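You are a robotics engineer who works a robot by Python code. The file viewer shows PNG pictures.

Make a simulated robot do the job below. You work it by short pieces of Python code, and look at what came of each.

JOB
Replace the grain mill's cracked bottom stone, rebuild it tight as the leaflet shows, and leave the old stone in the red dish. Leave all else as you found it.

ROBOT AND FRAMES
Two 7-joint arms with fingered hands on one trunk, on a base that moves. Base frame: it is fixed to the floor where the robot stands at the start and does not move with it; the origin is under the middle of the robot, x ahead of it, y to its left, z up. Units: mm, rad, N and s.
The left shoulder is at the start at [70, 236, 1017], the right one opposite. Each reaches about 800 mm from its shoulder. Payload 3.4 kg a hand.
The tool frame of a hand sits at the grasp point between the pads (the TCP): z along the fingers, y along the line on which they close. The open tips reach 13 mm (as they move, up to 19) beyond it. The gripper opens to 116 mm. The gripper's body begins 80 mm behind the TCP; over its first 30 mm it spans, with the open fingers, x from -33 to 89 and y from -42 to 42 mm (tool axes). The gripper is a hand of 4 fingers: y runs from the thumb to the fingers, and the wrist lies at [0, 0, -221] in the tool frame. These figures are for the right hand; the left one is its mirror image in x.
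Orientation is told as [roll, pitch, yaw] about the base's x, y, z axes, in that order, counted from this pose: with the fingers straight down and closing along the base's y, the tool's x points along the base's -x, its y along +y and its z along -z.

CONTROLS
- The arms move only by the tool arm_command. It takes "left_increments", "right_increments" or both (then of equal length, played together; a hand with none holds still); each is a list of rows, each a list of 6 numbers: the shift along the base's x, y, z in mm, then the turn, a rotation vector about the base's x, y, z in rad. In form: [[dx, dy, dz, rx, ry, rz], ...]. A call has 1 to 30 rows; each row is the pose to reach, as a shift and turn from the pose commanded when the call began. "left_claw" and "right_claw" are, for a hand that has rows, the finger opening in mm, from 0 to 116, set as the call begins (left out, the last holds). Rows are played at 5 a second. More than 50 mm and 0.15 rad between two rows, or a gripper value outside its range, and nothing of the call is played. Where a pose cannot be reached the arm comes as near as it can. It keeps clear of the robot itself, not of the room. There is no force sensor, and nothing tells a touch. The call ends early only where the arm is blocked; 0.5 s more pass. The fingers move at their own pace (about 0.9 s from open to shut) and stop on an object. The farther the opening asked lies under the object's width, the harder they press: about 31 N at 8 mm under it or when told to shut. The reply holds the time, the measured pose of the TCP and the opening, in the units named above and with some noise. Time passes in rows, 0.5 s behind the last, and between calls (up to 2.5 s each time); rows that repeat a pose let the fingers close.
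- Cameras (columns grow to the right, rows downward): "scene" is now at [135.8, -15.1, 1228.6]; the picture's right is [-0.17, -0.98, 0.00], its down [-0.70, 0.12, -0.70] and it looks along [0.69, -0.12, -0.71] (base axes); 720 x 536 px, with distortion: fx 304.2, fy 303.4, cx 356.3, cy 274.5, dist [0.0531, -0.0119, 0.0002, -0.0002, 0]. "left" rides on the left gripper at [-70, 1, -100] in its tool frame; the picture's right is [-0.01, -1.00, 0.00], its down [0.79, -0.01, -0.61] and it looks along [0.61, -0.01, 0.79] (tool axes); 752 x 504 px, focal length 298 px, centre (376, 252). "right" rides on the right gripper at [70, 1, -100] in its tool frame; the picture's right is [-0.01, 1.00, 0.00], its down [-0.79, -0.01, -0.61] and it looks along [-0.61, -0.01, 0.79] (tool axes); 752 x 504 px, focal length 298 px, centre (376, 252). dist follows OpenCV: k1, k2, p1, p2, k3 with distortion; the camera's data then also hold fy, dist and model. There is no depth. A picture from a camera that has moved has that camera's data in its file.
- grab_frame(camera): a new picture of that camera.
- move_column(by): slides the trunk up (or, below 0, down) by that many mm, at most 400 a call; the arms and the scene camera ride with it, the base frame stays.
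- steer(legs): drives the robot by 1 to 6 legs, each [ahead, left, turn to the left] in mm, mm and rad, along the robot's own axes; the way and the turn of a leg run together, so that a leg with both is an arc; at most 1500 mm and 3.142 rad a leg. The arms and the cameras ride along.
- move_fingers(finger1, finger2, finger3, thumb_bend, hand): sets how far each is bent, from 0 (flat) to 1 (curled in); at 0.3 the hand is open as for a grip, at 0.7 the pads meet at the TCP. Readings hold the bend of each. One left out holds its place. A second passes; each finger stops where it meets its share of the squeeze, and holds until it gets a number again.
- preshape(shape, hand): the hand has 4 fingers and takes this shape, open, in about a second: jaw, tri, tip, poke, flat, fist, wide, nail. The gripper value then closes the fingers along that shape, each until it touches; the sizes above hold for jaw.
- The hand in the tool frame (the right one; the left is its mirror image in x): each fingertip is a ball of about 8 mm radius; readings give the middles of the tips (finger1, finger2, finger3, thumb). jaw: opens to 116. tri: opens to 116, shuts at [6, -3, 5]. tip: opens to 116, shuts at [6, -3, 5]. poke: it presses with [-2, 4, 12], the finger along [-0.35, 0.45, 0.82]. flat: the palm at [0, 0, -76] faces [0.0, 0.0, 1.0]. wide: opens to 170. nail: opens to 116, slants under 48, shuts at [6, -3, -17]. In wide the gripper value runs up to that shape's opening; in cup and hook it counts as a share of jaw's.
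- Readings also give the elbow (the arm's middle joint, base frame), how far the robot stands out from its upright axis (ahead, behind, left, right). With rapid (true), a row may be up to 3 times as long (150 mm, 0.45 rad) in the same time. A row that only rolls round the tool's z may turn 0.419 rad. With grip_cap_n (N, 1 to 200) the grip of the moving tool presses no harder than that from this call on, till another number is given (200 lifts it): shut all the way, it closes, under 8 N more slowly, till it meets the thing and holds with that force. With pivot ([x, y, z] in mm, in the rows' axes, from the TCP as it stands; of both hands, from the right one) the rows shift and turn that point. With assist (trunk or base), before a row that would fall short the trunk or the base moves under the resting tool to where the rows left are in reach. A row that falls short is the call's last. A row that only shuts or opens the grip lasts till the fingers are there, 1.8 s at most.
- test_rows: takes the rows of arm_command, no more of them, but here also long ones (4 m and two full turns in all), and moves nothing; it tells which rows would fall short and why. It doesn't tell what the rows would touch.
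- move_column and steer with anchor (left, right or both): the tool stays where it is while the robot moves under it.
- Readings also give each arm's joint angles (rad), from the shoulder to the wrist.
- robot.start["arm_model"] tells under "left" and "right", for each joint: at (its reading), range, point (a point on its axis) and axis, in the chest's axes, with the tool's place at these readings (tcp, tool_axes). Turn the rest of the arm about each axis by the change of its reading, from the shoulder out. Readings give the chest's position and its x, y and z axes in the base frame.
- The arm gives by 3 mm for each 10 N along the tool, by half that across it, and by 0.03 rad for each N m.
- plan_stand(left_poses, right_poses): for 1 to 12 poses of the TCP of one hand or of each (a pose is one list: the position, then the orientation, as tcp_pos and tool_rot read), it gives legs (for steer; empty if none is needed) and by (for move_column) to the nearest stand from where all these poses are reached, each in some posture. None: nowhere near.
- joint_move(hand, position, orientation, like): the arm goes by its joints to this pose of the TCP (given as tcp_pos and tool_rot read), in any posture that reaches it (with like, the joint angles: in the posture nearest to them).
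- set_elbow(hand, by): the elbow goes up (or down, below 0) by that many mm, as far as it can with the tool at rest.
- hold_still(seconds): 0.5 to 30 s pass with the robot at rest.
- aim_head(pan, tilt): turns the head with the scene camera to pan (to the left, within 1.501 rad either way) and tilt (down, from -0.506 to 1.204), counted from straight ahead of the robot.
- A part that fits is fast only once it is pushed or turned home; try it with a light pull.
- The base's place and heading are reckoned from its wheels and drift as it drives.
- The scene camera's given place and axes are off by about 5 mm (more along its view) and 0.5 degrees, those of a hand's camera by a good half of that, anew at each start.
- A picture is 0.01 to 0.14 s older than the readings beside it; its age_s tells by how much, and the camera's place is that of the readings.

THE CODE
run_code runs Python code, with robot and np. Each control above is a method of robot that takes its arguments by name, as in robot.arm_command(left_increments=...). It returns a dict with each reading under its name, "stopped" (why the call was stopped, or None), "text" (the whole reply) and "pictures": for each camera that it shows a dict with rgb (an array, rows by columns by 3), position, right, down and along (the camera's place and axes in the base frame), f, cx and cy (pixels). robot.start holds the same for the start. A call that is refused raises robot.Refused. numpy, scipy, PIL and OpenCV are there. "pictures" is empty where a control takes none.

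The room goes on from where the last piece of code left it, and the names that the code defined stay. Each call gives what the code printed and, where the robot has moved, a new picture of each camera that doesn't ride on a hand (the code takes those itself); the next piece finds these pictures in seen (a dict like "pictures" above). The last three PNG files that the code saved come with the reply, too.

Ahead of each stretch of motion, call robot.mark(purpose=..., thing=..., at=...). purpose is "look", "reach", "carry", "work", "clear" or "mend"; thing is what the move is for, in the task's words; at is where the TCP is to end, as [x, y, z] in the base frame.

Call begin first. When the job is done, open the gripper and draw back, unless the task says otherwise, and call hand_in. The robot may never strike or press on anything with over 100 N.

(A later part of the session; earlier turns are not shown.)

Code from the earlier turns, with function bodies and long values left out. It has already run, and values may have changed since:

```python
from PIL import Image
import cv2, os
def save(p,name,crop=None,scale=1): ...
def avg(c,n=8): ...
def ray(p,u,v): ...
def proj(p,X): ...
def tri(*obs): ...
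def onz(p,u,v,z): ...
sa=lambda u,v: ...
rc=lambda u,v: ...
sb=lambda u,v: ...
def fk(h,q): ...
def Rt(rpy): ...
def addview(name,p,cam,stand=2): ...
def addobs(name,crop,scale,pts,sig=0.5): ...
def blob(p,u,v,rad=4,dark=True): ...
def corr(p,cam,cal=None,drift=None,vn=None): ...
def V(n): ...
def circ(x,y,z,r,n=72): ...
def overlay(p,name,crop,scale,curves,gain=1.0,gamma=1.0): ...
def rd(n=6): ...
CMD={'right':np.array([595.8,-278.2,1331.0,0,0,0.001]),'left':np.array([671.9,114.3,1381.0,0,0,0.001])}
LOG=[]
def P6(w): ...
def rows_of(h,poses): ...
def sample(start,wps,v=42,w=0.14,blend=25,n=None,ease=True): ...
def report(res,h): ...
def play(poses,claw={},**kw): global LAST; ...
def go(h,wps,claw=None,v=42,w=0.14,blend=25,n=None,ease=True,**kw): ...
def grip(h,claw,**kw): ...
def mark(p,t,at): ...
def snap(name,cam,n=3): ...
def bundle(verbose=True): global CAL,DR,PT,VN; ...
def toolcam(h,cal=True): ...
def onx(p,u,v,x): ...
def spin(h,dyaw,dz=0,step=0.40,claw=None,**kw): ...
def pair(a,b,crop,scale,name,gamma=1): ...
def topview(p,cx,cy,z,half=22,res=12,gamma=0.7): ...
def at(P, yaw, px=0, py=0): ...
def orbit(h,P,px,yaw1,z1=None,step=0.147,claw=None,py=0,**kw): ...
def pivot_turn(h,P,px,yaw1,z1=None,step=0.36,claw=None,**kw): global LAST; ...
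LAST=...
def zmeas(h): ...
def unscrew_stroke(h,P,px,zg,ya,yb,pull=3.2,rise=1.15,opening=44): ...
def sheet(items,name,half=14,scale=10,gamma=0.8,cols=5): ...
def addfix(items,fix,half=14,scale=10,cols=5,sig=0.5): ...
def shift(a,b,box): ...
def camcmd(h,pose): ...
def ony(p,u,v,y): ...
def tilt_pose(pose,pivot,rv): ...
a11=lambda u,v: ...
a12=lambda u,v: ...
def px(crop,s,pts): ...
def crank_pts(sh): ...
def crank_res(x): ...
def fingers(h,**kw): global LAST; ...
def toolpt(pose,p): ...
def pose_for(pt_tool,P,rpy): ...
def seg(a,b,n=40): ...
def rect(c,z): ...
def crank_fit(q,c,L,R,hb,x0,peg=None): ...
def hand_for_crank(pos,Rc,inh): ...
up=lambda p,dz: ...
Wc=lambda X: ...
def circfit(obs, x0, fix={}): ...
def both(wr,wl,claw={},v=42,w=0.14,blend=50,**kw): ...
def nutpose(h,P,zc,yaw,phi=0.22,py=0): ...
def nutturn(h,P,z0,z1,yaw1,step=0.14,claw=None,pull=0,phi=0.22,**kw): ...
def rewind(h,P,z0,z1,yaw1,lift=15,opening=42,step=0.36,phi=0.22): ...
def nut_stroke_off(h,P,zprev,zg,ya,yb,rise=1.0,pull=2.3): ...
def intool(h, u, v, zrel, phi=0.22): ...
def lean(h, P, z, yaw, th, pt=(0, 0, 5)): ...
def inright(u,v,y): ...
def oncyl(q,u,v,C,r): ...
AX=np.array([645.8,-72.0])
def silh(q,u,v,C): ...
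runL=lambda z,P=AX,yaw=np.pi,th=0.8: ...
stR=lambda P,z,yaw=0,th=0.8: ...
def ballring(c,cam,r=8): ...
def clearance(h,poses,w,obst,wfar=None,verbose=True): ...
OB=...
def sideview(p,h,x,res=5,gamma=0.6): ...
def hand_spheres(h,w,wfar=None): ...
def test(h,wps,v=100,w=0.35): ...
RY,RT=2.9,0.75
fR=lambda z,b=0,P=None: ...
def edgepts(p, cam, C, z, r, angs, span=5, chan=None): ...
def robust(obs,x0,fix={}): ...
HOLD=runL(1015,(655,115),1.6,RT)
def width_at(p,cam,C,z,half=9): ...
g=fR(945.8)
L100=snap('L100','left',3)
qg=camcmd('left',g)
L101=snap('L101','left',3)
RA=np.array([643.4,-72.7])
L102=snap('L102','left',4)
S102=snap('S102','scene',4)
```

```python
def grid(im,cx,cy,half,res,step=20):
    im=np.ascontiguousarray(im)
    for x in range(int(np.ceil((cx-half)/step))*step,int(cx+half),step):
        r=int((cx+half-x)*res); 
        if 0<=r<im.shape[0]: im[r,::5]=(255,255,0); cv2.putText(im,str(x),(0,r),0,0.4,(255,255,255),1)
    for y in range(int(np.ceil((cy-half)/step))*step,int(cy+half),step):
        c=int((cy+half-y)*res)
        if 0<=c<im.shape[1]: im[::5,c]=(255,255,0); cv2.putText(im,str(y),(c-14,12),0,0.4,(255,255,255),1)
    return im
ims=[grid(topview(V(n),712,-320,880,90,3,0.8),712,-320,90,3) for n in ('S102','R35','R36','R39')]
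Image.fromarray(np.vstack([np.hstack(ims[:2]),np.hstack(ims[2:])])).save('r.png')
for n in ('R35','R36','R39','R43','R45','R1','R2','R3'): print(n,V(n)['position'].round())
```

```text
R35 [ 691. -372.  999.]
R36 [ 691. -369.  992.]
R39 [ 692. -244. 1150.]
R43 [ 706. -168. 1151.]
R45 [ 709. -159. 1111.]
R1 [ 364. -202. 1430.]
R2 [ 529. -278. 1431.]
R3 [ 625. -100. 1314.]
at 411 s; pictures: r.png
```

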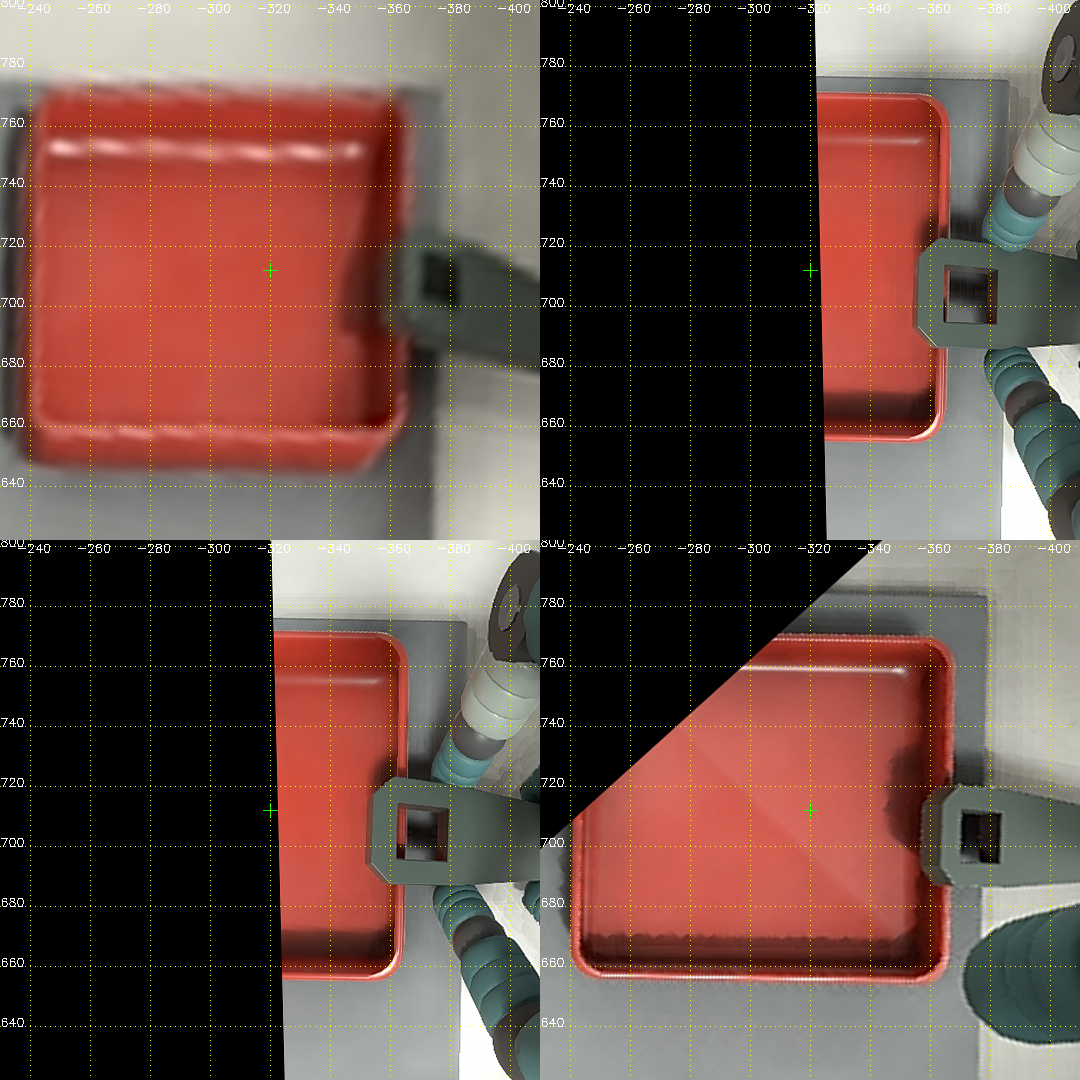

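```python
OB.update(dF=(656,660,-366,-241,881),dB=(767,771,-366,-241,881),dL=(656,771,-245,-241,881),dR=(656,771,-366,-362,881),hub=(684,722,-400,-356,892),crank=(670,720,-470,-400,880),peg=(690,-452,12,905),newst=(556.8,-280.3,38,877),knob=(545,-450,16,875))
for yaw in (-0.8,-0.6,0,0.4,0.6,0.7,0.8,0.9):
    best=None
    for dx in range(-6,13,2):
        for dy in range(-12,13,2):
            P=(713.5+dx,-303.5+dy)
            b=clearance('right',[stR(P,871,yaw,0.8)],84,OB,verbose=False)
            m=min(v[0] for k,v in b.items() if k!='mat'); m=min(m,54-38-abs(dx),58.5-38-abs(dy))
            if best is None or m>best[0]: best=(m,P,{k:v[0] for k,v in b.items() if v[0]<12})
    print(yaw,best)
```

```text
-0.8 (-1.2, (713.5, -299.5), {'mat': 4.7, 'dF': -1.2, 'dB': 9.3, 'dL': 0.2, 'dR': 11.3, 'hub': -1.2})
-0.6 (-1.7, (707.5, -309.5), {'mat': 4.7, 'dF': -1.3, 'dB': 11.7, 'dL': 5.1, 'dR': 3.2, 'hub': -1.7})
0 (-4.9, (707.5, -299.5), {'mat': 4.7, 'dL': -4.9, 'dR': 2.8, 'hub': -3.8})
0.4 (-3.9, (725.5, -295.5), {'mat': 4.7, 'dB': 9.3, 'dL': -3.6, 'dR': 5.2, 'hub': -3.9})
0.6 (1.2, (725.5, -301.5), {'mat': 4.7, 'dB': 5.3, 'dL': 7.2, 'dR': 1.7, 'hub': 1.2})
0.7 (3.3, (723.5, -299.5), {'mat': 4.7, 'dF': 8.5, 'dB': 3.3, 'dL': 8.3, 'dR': 4.8, 'hub': 4.1})
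0.8 (3.6, (719.5, -301.5), {'mat': 4.7, 'dF': 3.6, 'dB': 3.6, 'dL': 9.5, 'dR': 4.9, 'hub': 5.5})
0.9 (0.3, (719.5, -309.5), {'mat': 4.7, 'dF': 2.0, 'dB': 0.3, 'dR': 1.0, 'hub': 9.1})
at 411 s; pictures: none, as the robot has not moved
```

```python
OY,OT=0.1,0.8
dO=-np.array([np.cos(OY),np.sin(OY)])
OA=np.array([645.5,-72.0])
fO=lambda z,b=0,P=None: stR((OA if P is None else np.array(P))+dO*b,z,OY,OT)
wr=[stR((575,-300),1025,OY,0.3),stR((590,-85),1030,OY,0.7),fO(990,22),fO(952,6)]
wl=[runL(1074,(650,40),2.1,RT),HOLD]
ps=sample(CMD['right'],wr,v=8,w=0.04,blend=45)
b=clearance('right',ps,90,dict(OB,old=(*AX,38,938)),verbose=False); print({k:v for k,v in b.items() if v[0]<25})
test('right',wr+[fO(928),fO(1075),stR((700,-260),1040,0.6),stR((721,-301),871,0.75)],v=45,w=0.14)
test('left',wl,v=45,w=0.14)
mark('reach','cracked bottom stone',fO(928))
both(wr,wl,claw={'right':90},blend=45,w=0.12)
R103=snap('R103','right',4); L103=snap('L103','left',4); S103=snap('S103','scene',3)
print(shift(L102,L103,(340,160,440,235)))
overlay(V('R103'),'r.png',(226,60,526,360),3,[circ(*AX,938,37.5),circ(*AX,919.5,37.5),circ(*AX,938,5)],gamma=0.75)
save(L103,'l.png')
print(LAST['right_joint angles'])
```

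```text
{'spindle': (21.5, 41, [-19.0, 53.0, 5.0]), 'studL': (11.3, 58, [-19.0, 53.0, -12.0]), 'studR': (12.8, 58, [19.0, -53.0, 1.0]), 'old': (12.8, 58, [19.0, -53.0, 5.0])}
22 right hand would fall short: row 10, 11, 12, 13, 14 (row 10: the arm would meet the other arm; short by 19.0 mm and 0.017 rad; another posture of the arm reaches the last pose; with assist the robot looks for a place from which the rows are in reach)
10 every row is in reach
right t=415.2 cmd=[649.1 -71.6 969.1] yaw=0.100 err=[-1.1  0.9 -0.7] rerr=[-0.     0.003  0.001] w=90.1 q7=0.257 stop=None
left t=415.2 cmd=[ 655.3  104.5 1031.6] yaw=1.600 err=[ 1.8 -0.3 -1. ] rerr=[-0.001  0.003  0.001] w=49.1 q7=0.476 stop=None
None
[1.548, 0.346, -1.913, 2.04, 0.571, -1.401, 0.257]
at 415 s; pictures: scene, r.png, l.png
```

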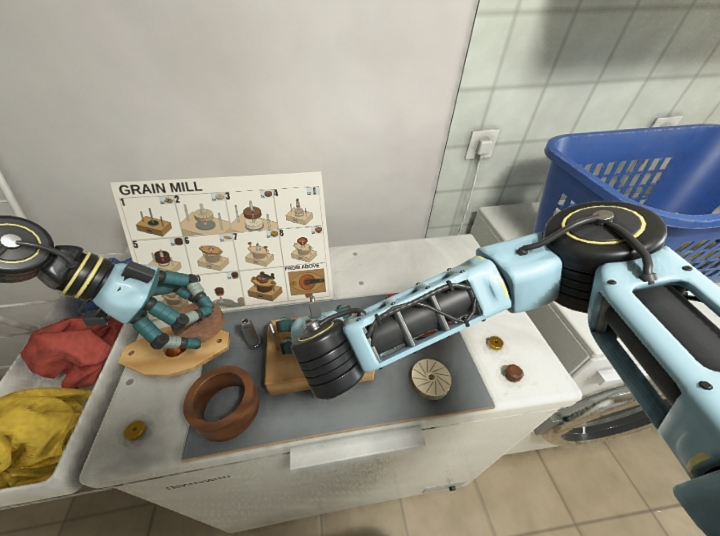

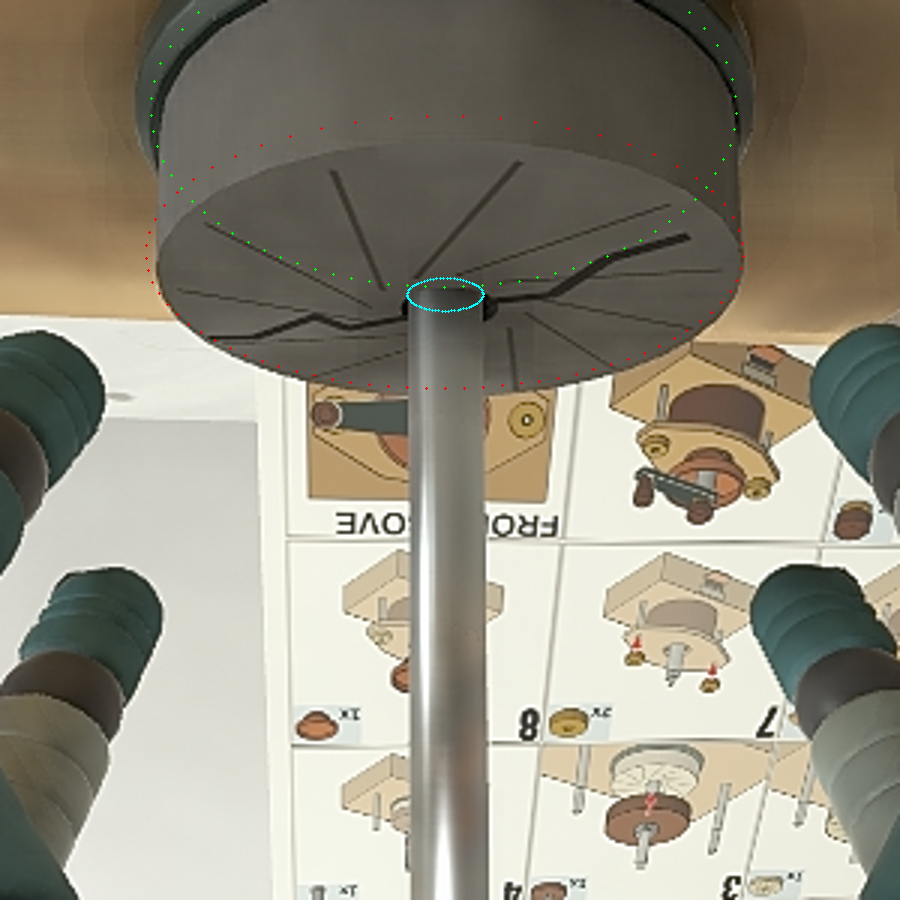

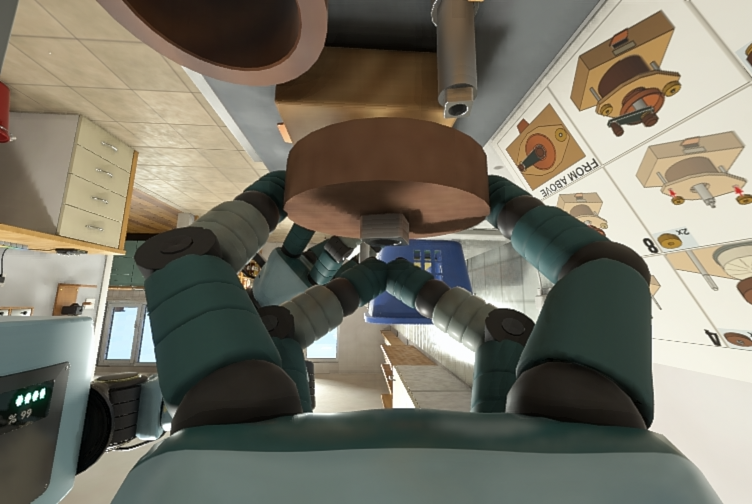

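```python
qc_=camcmd('right',CMD['right'])
c=(226,60,526,360)
pts=px(c,3,[(450,142),(157,268),(743,262),(450,393),(250,176),(650,174),(230,352),(670,352)])
f0=circfit([(qc_,pts)],[645,-72,938,37],{'r':37})[0]; print(f0)
e=edgepts(R103,qc_,f0[:2],f0[2],37,np.linspace(0,2*np.pi,72,endpoint=False),2.5)
for r in (36.8,37,37.5,38): print(r,robust([(qc_,e)],f0,{'r':r}),robust([(V('R103'),e)],f0,{'r':r}))
e2=edgepts(S102,V('S102'),AX,938.5,37,np.linspace(0,2*np.pi,40,endpoint=False),2)
print('with scene',robust([(V('R103'),e),(V('S102'),e2)],f0))
print(width_at(R103,qc_,OA,960),width_at(R103,qc_,OA,990))
pair(L102,L103,(266,100,506,280),2.2,'l.png',0.75)
overlay(dict(qc_,rgb=R103['rgb']),'r.png',(256,20,496,220),4,[circ(*f0[:3],37),circ(*f0[:2],f0[2]-18,37),circ(*f0[:2],f0[2]-20,40)],gamma=0.6)
```

```text
[645.68 -72.15 938.04  37.  ]
36.8 (array([644.01, -72.44, 939.05,  36.8 ]), np.float64(1.14), [63]) (array([645.92, -71.41, 939.72,  36.8 ]), np.float64(0.98), [62])
37 (array([644.62, -72.38, 938.78,  37.  ]), np.float64(1.14), [63]) (array([646.54, -71.35, 939.45,  37.  ]), np.float64(0.98), [62])
37.5 (array([646.2 , -72.23, 938.09,  37.5 ]), np.float64(0.79), [60]) (array([648.07, -71.2 , 938.78,  37.5 ]), np.float64(0.98), [62])
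38 (array([647.72, -72.08, 937.43,  38.  ]), np.float64(0.78), [61]) (array([649.6 , -71.05, 938.11,  38.  ]), np.float64(0.98), [62])
with scene (array([645.76, -71.42, 939.8 ,  36.75]), np.float64(0.97), [62, 15])
[-6.   -5.35 -4.05  2.55  3.65  4.15  6.35  6.9   7.65] [-3.8   3.5   4.3   5.35  5.9 ]
at 415 s; pictures: l.png, r.png
```

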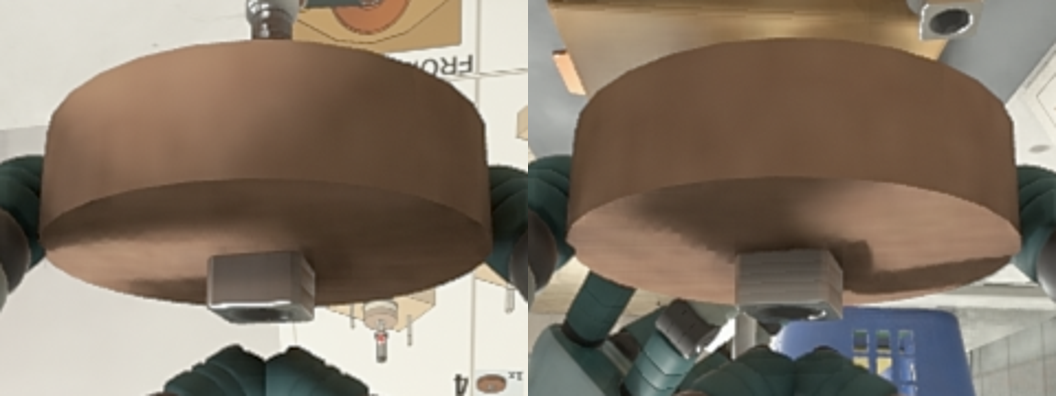

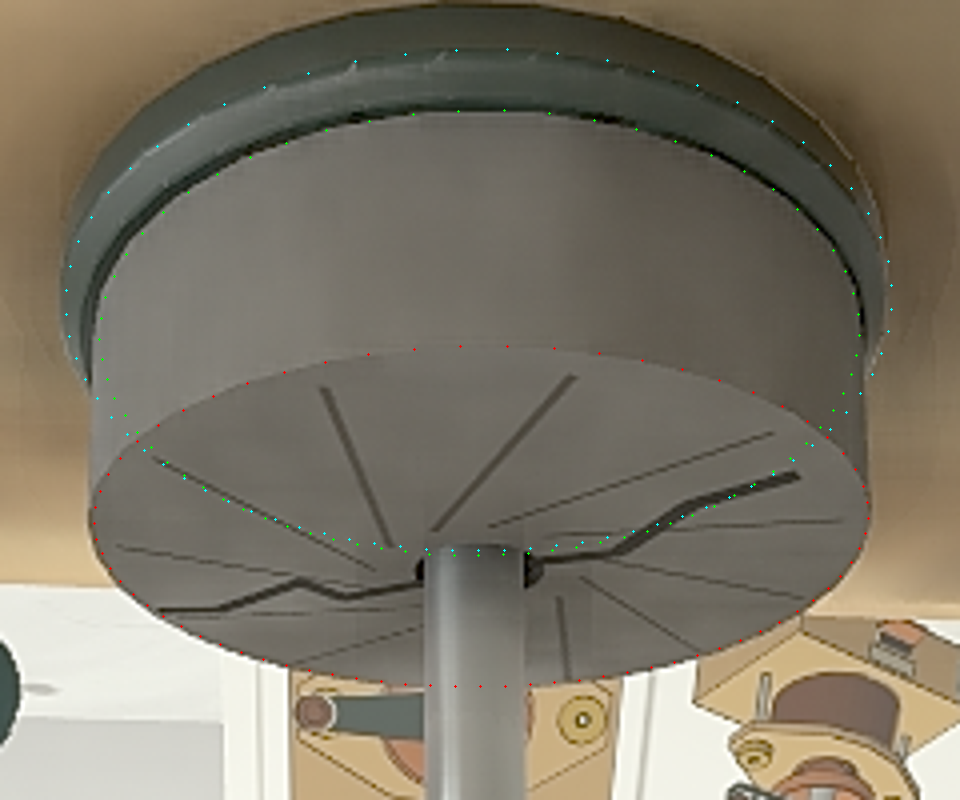

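```python
OA=np.array([645.0,-72.6]); g=fO(928.8)
mark('reach','cracked bottom stone',g)
go('right',[fO(938,1),g],v=12,blend=8)
R104=snap('R104','right',3)
play({'right':[g]*14},{'right':0})
print(LAST['right_fingertips'],LAST['right_bend'])
R105=snap('R105','right',3)
pair(R104,R105,(216,80,536,380),1.7,'r.png',0.75)
qg=camcmd('right',g)
for P in (R104,R105):
    print(robust([(qg,edgepts(P,qg,OA,938.5,37,np.linspace(0,2*np.pi,60,endpoint=False),3))],[645,-72,938,37],{'r':37}),width_at(P,qg,OA,975))
```

```text
right t=416.6 cmd=[654.6 -71.6 945.9] yaw=0.100 err=[ 0.1 -0.2 -1.3] rerr=[-0.     0.003  0.001] w=90.1 q7=0.267 stop=None
right t=420.7 cmd=[654.6 -71.6 945.9] yaw=0.100 err=[ 0.5 -0.6 -1.2] rerr=[-0.     0.003  0.001] w=41.6 q7=0.267 stop=None
[[19.1, 41.7, 5.9], [-18.9, 5.0, 4.2], [-18.9, -4.3, 3.9], [18.9, -39.5, 4.3]] [0.47, 0.71, 0.72, 0.48]
(array([644.77, -71.84, 938.73,  37.  ]), np.float64(1.11), [41]) [-5.65 -5.15  2.3   3.05  4.75]
(array([644.27, -71.32, 938.59,  37.  ]), np.float64(0.71), [35]) [-5.5   1.95  2.65  4.    4.45  4.9 ]
at 421 s; pictures: scene, r.png
```

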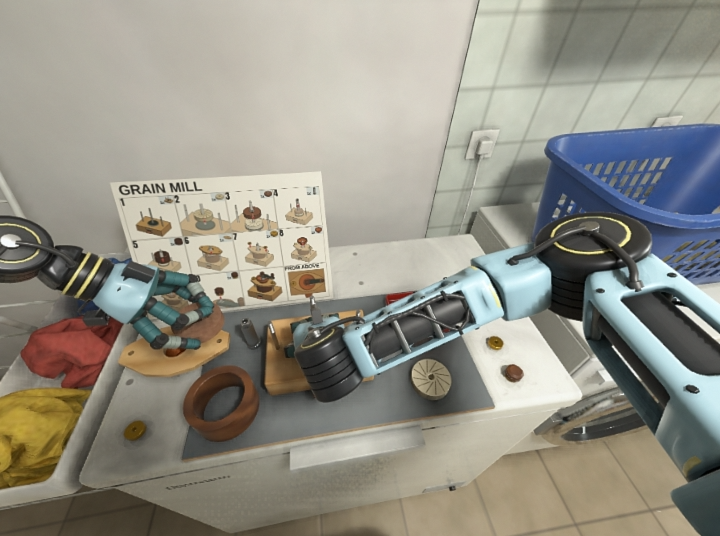

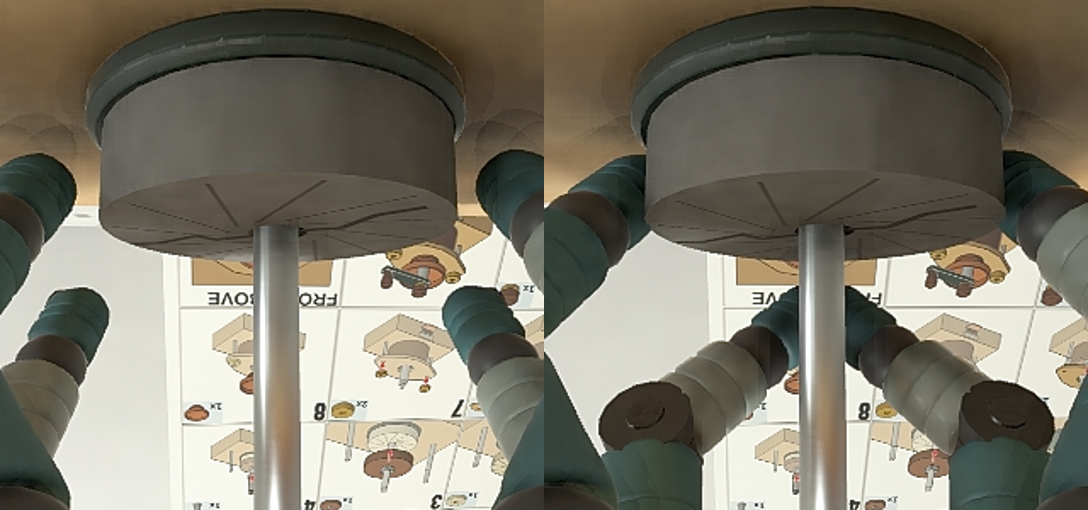

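```python
DP=(721,-301); DY=0.75
mark('carry','cracked bottom stone',stR(DP,871,DY))
OA=np.array([645.0,-73.3])
go('right',[fO(1072)],v=14)
print(LAST['right_fingertips'],LAST['right_bend'])
R106=snap('R106','right',4); L106=snap('L106','left',3); S106=snap('S106','scene',4)
pair(R105,R106,(216,40,536,340),1.7,'r.png',0.75)
qg=camcmd('right',CMD['right'])
print(robust([(qg,edgepts(R106,qg,OA,1082,37,np.linspace(0,2*np.pi,60,endpoint=False),3))],[645,-72,1082,37],{'r':37}),width_at(R106,qg,OA,1025))
save(S106,'s.png',(250,230,400,410),5)
save(L106,'l.png',(266,160,506,360),4)
```

```text
right t=423.9 cmd=[ 654.6  -72.3 1089.1] yaw=0.100 err=[ 1.2 -0.7  0.5] rerr=[-0.     0.003  0.001] w=41.5 q7=0.093 stop=None
[[19.1, 41.7, 5.9], [-18.9, 5.0, 4.2], [-18.9, -4.3, 3.9], [18.9, -39.5, 4.3]] [0.46, 0.71, 0.72, 0.48]
(array([ 644.93,  -71.81, 1081.53,   37.  ]), np.float64(1.07), [28]) [0.75 1.95 2.75 3.4  3.9  4.4  7.4  7.85 8.25 8.65]
at 424 s; pictures: scene, r.png, s.png, l.png
```

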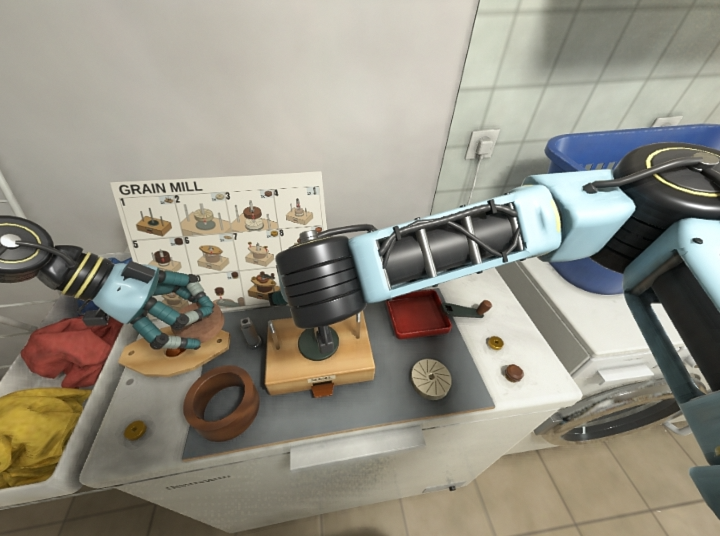

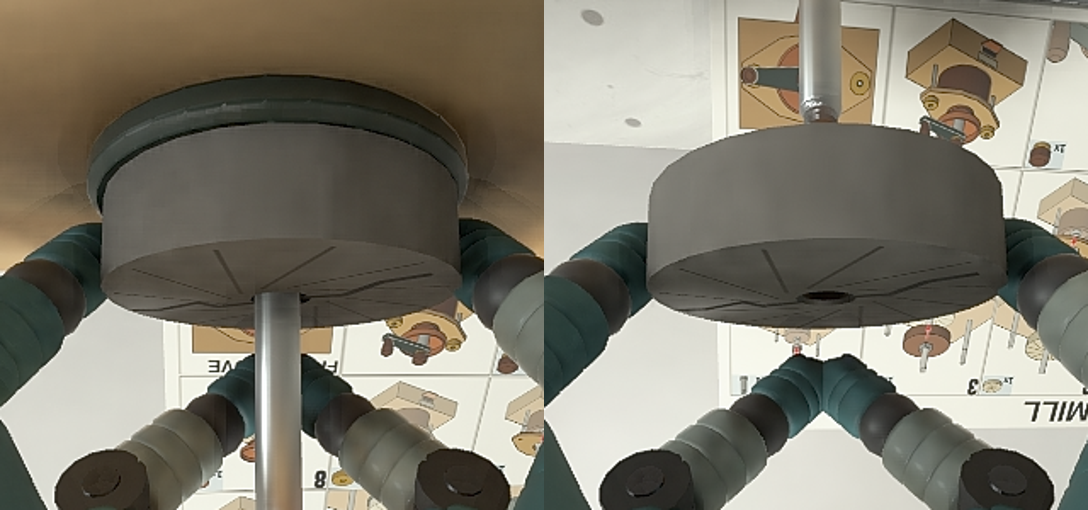

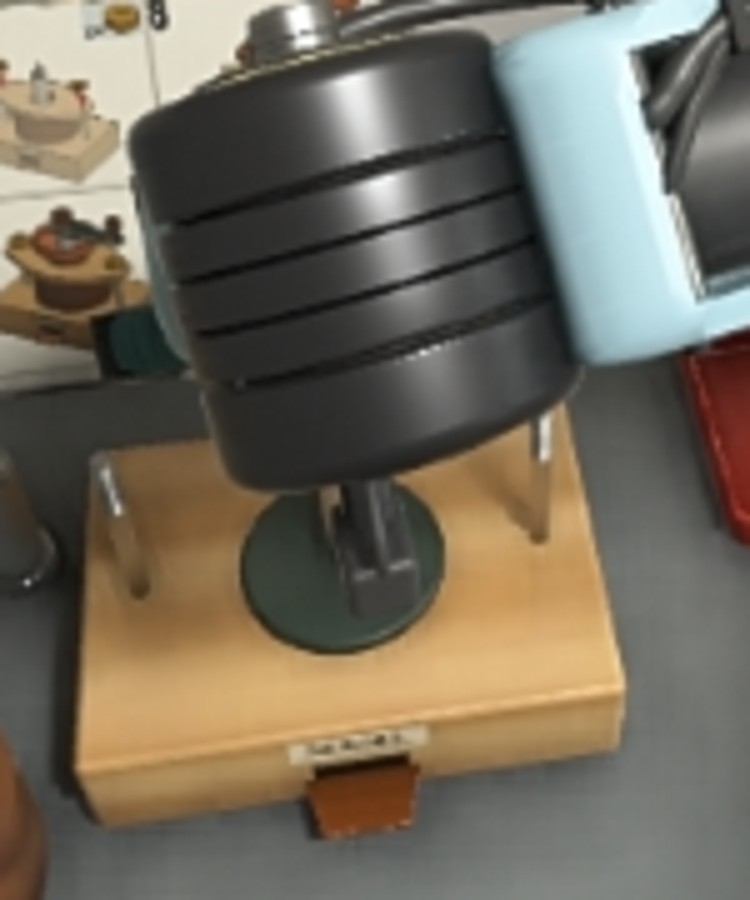

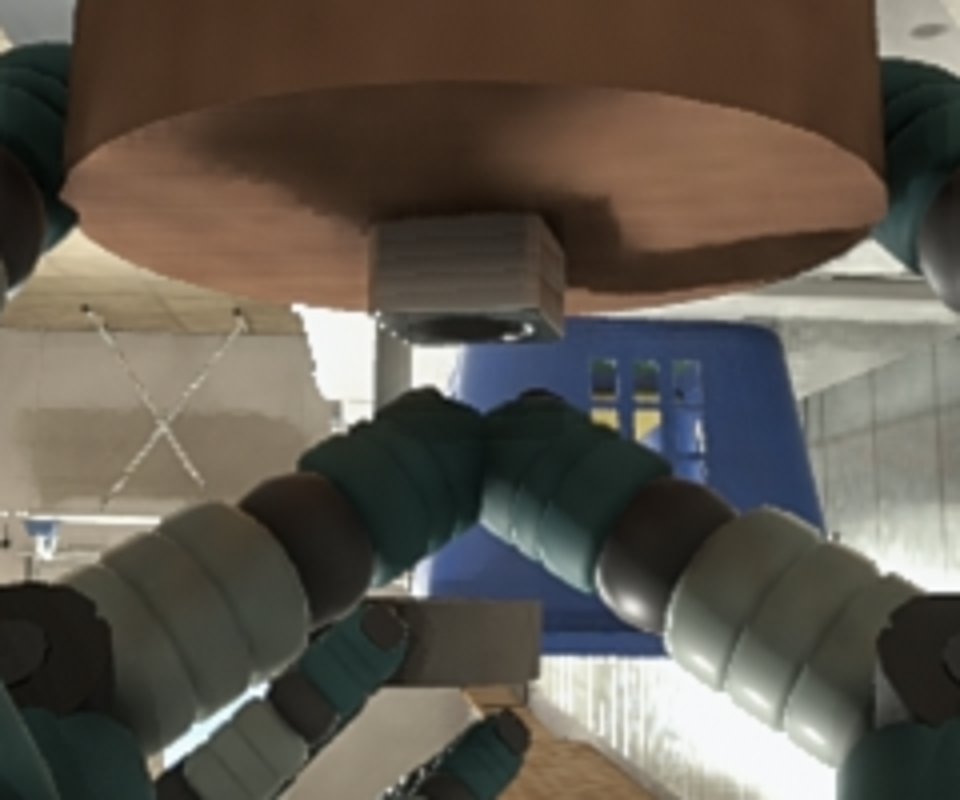

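```python
wr=[stR((705,-265),1072,DY-0.1),stR(DP,960,DY),stR(DP,884,DY)]
b=clearance('right',sample(CMD['right'],wr,v=8,w=0.04,blend=70),66,OB,wfar=0,verbose=False); print({k:v for k,v in b.items() if v[0]<25})
test('right',wr+[stR(DP,871,DY)],v=45,w=0.14)
go('right',wr,blend=70,v=38)
R107=snap('R107','right',3); S107=snap('S107','scene',3)
save(R107,'r.png'); save(S107,'s.png',(350,250,520,420),5)
print(LAST['right_fingertips'])
```

```text
{'spindle': (11.5, 5, [19.0, 41.0, 5.0]), 'mat': (17.7, 48, [19.0, 41.0, 5.0]), 'dF': (16.9, 48, [19.0, 45.0, -16.0]), 'dB': (10.3, 48, [19.0, -41.0, 5.0]), 'dL': (18.2, 48, [19.0, 41.0, 5.0]), 'dR': (15.8, 48, [19.0, -45.0, -16.0]), 'hub': (11.4, 48, [19.0, -47.0, -26.0])}
9 every row is in reach
right t=427.5 cmd=[ 728.1 -294.4  901.1] yaw=0.750 err=[ 0.6 -0.3  1. ] rerr=[-0.001  0.004 -0.001] w=41.4 q7=-1.836 stop=None
[[19.1, 41.7, 5.9], [-18.9, 5.0, 4.2], [-18.9, -4.3, 3.9], [18.9, -39.5, 4.3]]
at 427 s; pictures: scene, r.png, s.png
```

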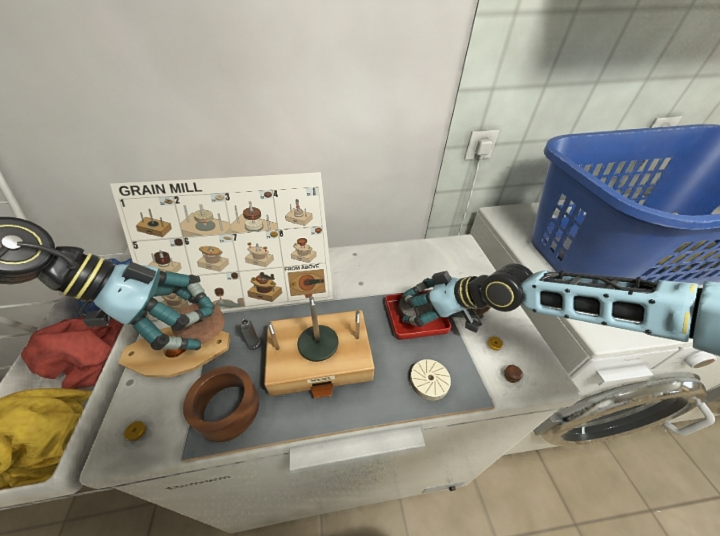

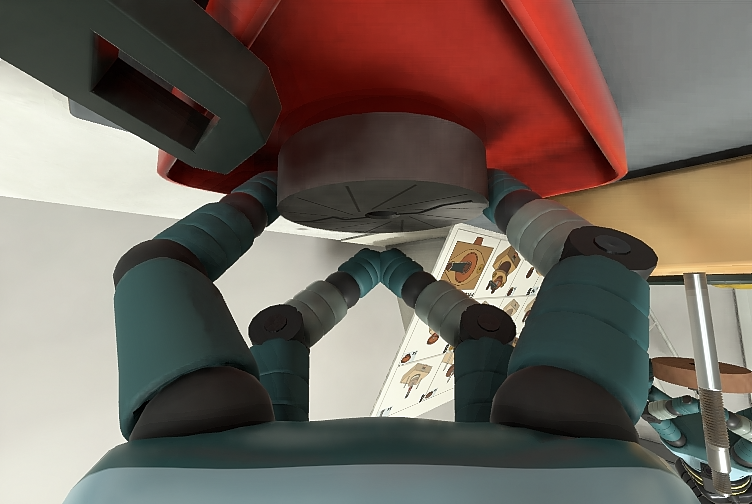

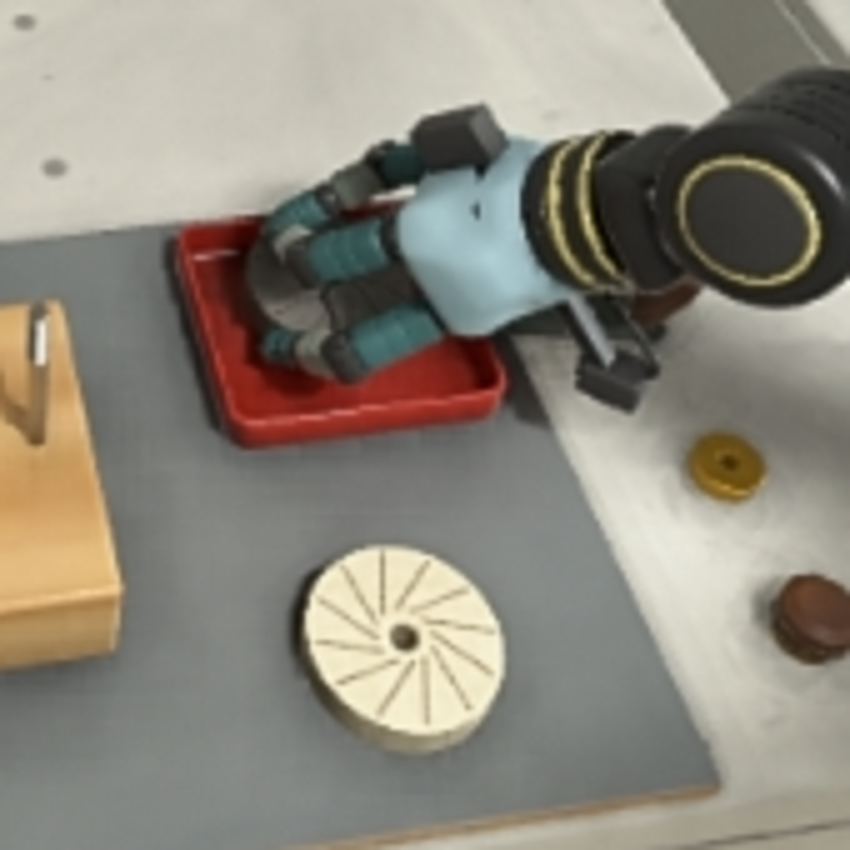

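```python
go('right',[stR(DP,871,DY)],v=4,ease=False)
R108=snap('R108','right',3)
print(shift(R107,R108,(320,150,450,225)),LAST['right_fingertips'])
pair(R107,R108,(156,40,636,300),1.15,'r.png',0.6)
```

```text
right t=428.5 cmd=[ 728.1 -294.4  888.1] yaw=0.750 err=[ 0.5 -1.   1.6] rerr=[ 0.001  0.002 -0.003] w=41.4 q7=-1.861 stop=None
(array([0.27, 0.16], dtype=float32), 0.716) [[19.1, 41.7, 5.9], [-18.9, 5.0, 4.2], [-18.9, -4.3, 3.9], [18.9, -39.5, 4.3]]
at 429 s; pictures: scene, r.png
```

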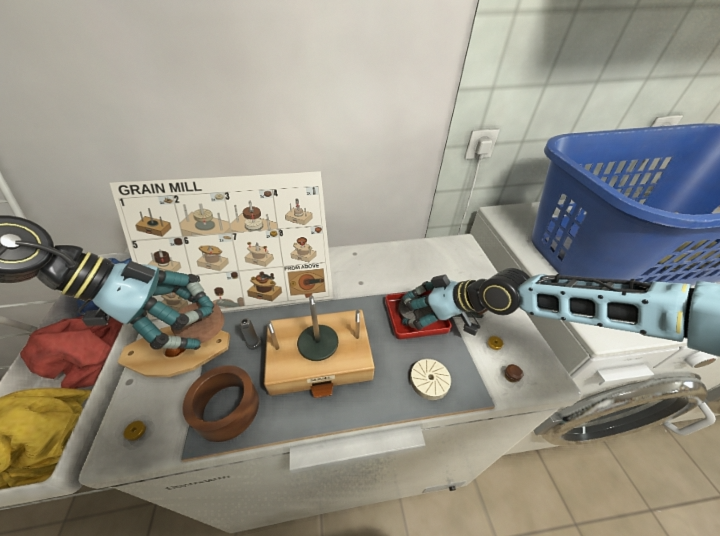

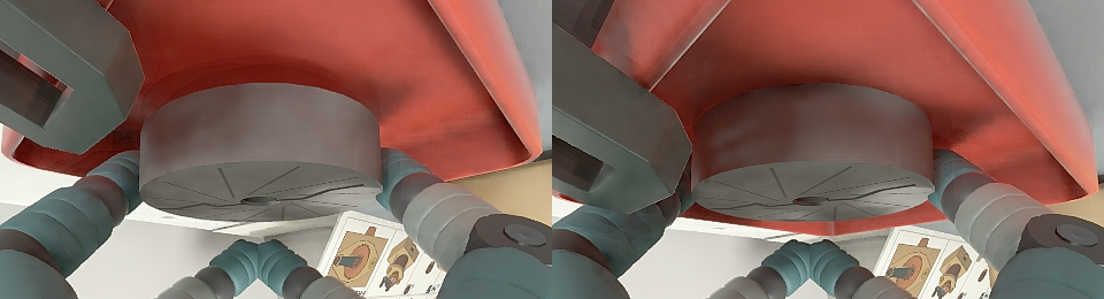

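```python
p=stR(DP,870.6,DY)
NP=np.array([557.5,-279.3]); NY=0.45
dN=-np.array([np.cos(NY),np.sin(NY)])
fN=lambda z,b=0,P=None: stR((NP if P is None else np.array(P))+dN*b,z,NY,OT)
wr=[stR(DP,935,DY),fN(935,0),fN(895,4)]
OB2=dict(OB); OB2['oldindish']=(*DP,37,881)
b=clearance('right',sample(up(p,25),wr+[fN(868)],v=8,w=0.04,blend=40),94,OB2,verbose=False); print({k:v for k,v in b.items() if v[0]<25})
test('right',wr+[fN(868),fN(960),fO(1075,40),fO(1075)],v=45,w=0.14)
mark('clear','cracked bottom stone',up(p,25))
play({'right':[p,p,p]},{'right':81})
R109=snap('R109','right',3)
print(shift(R108,R109,(320,150,450,225)),LAST['right_fingertips'])
pair(R108,R109,(156,40,636,300),1.15,'r.png',0.6)
```

```text
{'mat': (1.7, 33, [19.0, 55.0, 5.0]), 'dF': (21.7, 0, [19.0, 55.0, 5.0]), 'dB': (12.1, 0, [19.0, -55.0, 5.0]), 'dL': (16.0, 0, [19.0, 55.0, 5.0]), 'dR': (19.6, 0, [19.0, -55.0, 5.0]), 'hub': (24.5, 0, [19.0, -54.0, -21.0]), 'newst': (8.0, 33, [19.0, -55.0, -3.0]), 'oldindish': (17.6, 0, [19.0, 55.0, 5.0])}
14 right hand would fall short: row 8, 9, 10, 11, 12, 13, 14 (row 8: joint 4 at its end (1 is at the shoulder); short by 38.0 mm and 0.017 rad; another posture of the arm reaches the last pose; with assist the robot looks for a place from which the rows are in reach)
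right t=430.5 cmd=[ 728.1 -294.4  887.7] yaw=0.750 err=[0.6 0.5 1.8] rerr=[0.003 0.003 0.   ] w=61.7 q7=-1.861 stop=None
(array([-1.09, -0.95], dtype=float32), 0.904) [[19.1, 43.6, 4.8], [-18.3, 31.7, 5.4], [-18.5, -31.1, 4.0], [18.6, -42.4, 5.3]]
at 431 s; pictures: scene, r.png
```

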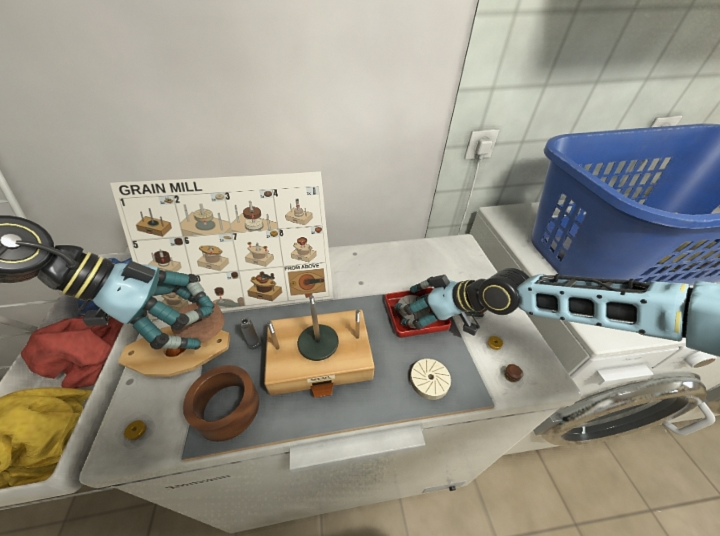

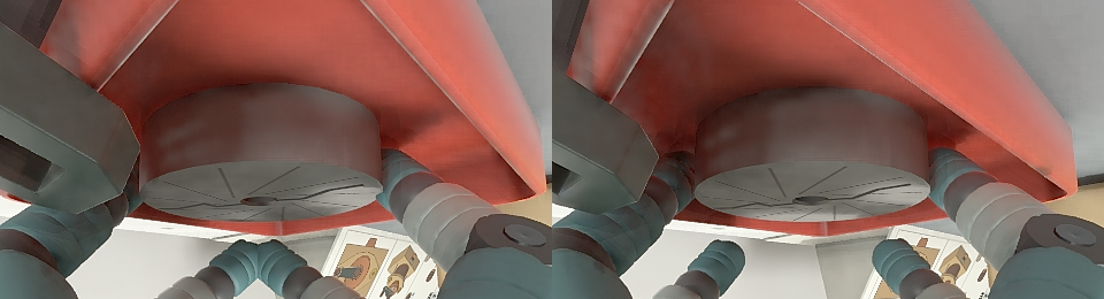

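```python
S109=snap('S109','scene',4); R110=snap('R110','right',3)
pair(S107,S109,(370,270,510,360),4,'s.png',0.8)
save(dict(rgb=255*(R110['rgb']/255)**0.6),'r.png')
ims=[grid(topview(V(n),712,-320,880,90,3,0.8),712,-320,90,3) for n in ('S102','S109')]
Image.fromarray(np.hstack(ims)).save('t.png')
print(shift(R109,R110,(320,150,450,225)),shift(R109,R110,(290,240,350,300)))
```

```text
(array([ 0., -0.], dtype=float32), 1.0) (array([ 0., -0.], dtype=float32), 1.0)
at 431 s; pictures: s.png, r.png, t.png
```

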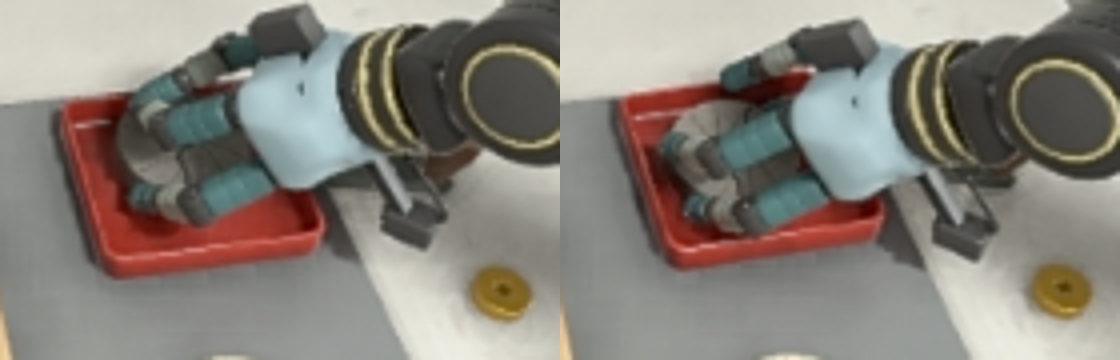

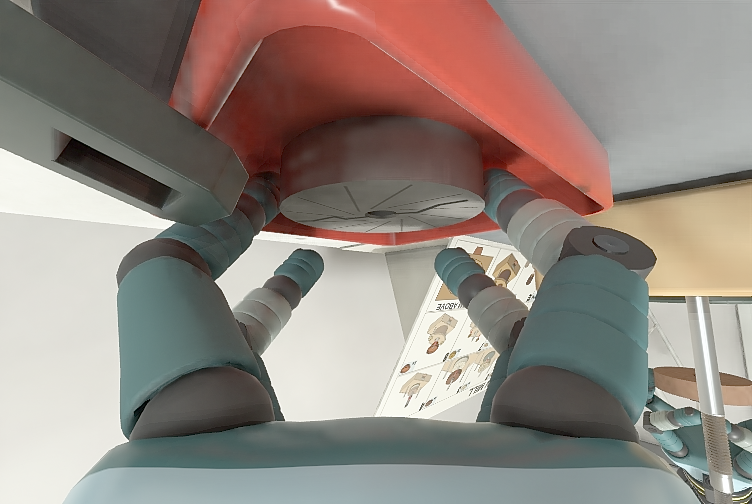

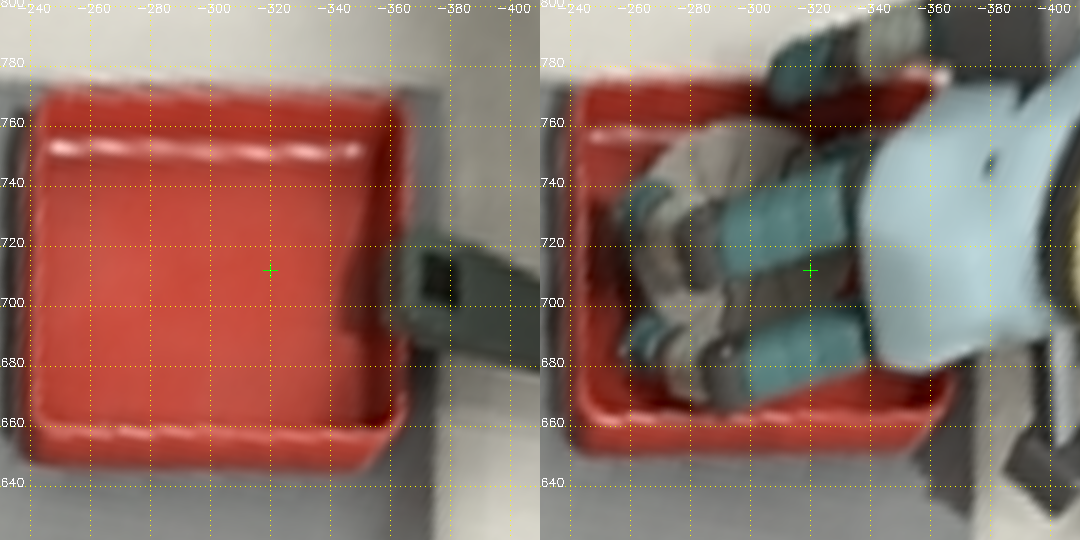

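```python
OB.update(dF=(662,666,-366,-241,881),dB=(773,777,-366,-241,881),dL=(662,777,-245,-241,881),dR=(662,777,-366,-362,881),hub=(688,727,-400,-356,892))
for w in (84,92,104,116):
    b=clearance('right',[CMD['right']],w,OB,verbose=False); print(w,{k:v[0] for k,v in b.items() if v[0]<15})
q=V('R110')
def rect(x0,x1,y0,y1,z,n=30):
    t=np.linspace(0,1,n); return np.vstack([np.c_[x0+0*t,y0+(y1-y0)*t,z+0*t],np.c_[x1+0*t,y0+(y1-y0)*t,z+0*t],np.c_[x0+(x1-x0)*t,y0+0*t,z+0*t],np.c_[x0+(x1-x0)*t,y1+0*t,z+0*t]])
overlay(q,'r.png',(100,0,660,300),1.9,[rect(662,777,-366,-241,881),rect(666,773,-362,-245,862)],gamma=0.6)
overlay(V('R108'),'t.png',(100,0,660,300),1.9,[rect(656,771,-366,-241,881),rect(660,767,-362,-245,862)],gamma=0.6)
for c,r in LOG[-6:]: print(r['clock'],r['right_gripper_width'],r['right_bend'])
```

```text
84 {'mat': 4.3, 'dF': 0.9, 'dB': 8.9, 'dL': 8.9, 'dR': 4.1, 'hub': 0.4}
92 {'mat': 4.3, 'dF': -0.6, 'dB': 7.2, 'dL': 8.5, 'dR': 2.9, 'hub': 0.8}
104 {'mat': 4.3, 'dF': -2.7, 'dB': 3.1, 'dL': 4.1, 'dR': 0.5, 'hub': 1.4}
116 {'mat': 4.3, 'dF': -5.0, 'dB': -1.0, 'dL': -0.3, 'dR': -1.9, 'hub': 2.1}
416.6 90.1 [0.39, 0.39, 0.39, 0.39]
420.7 41.6 [0.47, 0.71, 0.72, 0.48]
423.9 41.5 [0.46, 0.71, 0.72, 0.48]
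427.5 41.4 [0.46, 0.71, 0.72, 0.48]
428.5 41.4 [0.46, 0.71, 0.72, 0.48]
430.5 61.7 [0.46, 0.54, 0.54, 0.47]
at 431 s; pictures: r.png, t.png
```

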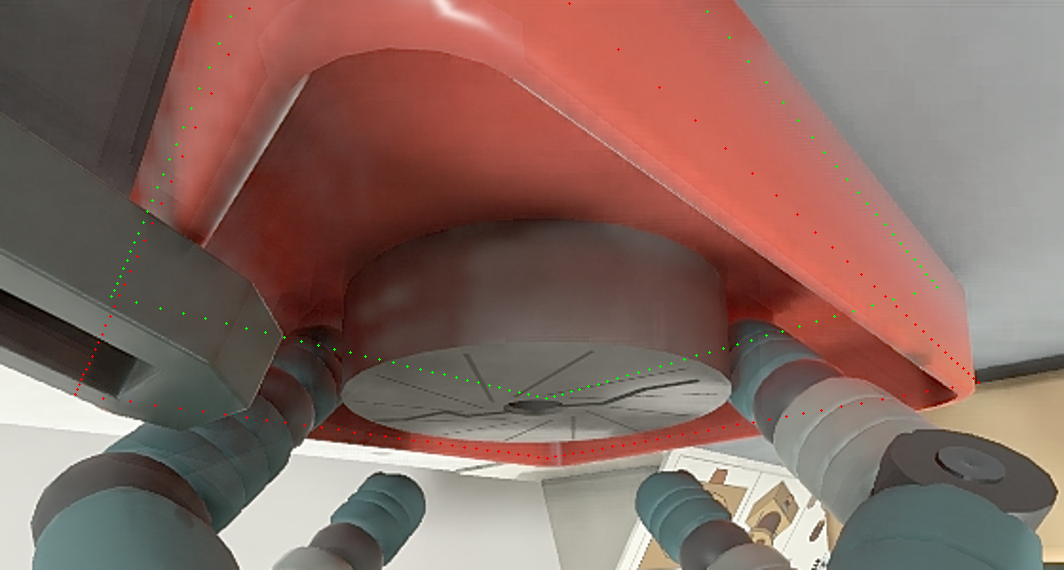

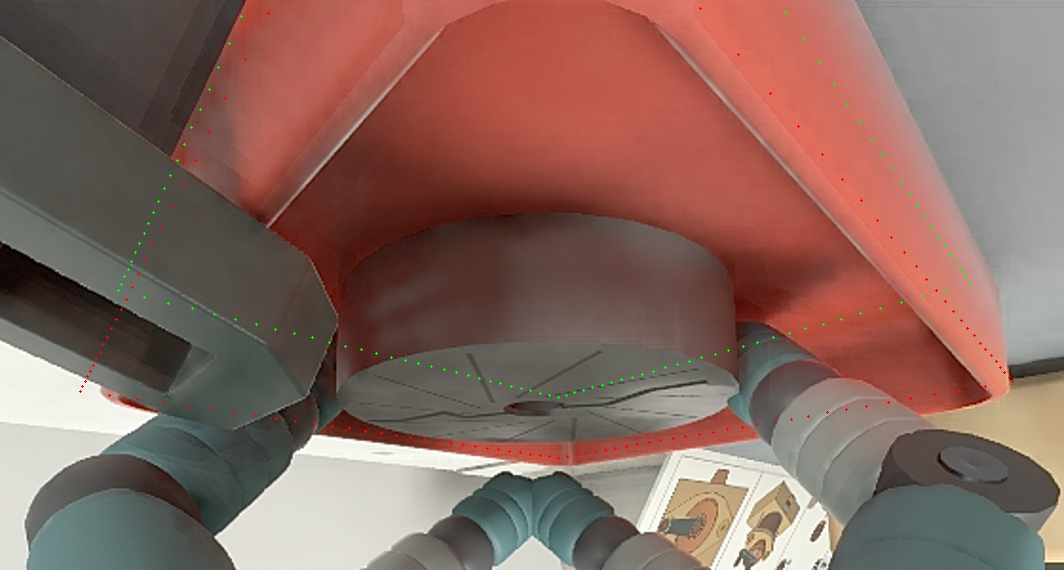

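```python
mark('clear','cracked bottom stone',up(p,30))
fingers('right',finger1=0.425,thumb_bend=0.425)
R111=snap('R111','right',3)
pair(R110,R111,(156,40,636,300),1.15,'r.png',0.6)
print(shift(R110,R111,(320,150,450,225)))
```

```text
right t=431.9 cmd=[ 728.1 -294.4  887.7] yaw=0.750 err=[0.3 0.7 1.7] rerr=[ 0.002  0.005 -0.003] w=75.4 q7=-1.866 stop=None
  tips [[18.6, 47.5, 5.2], [-19.0, 30.2, 4.8], [-18.0, -28.4, 3.9], [18.7, -43.6, 5.6]] [0.42, 0.55, 0.56, 0.46]
(array([2.  , 0.52], dtype=float32), 0.985)
at 432 s; pictures: scene, r.png
```

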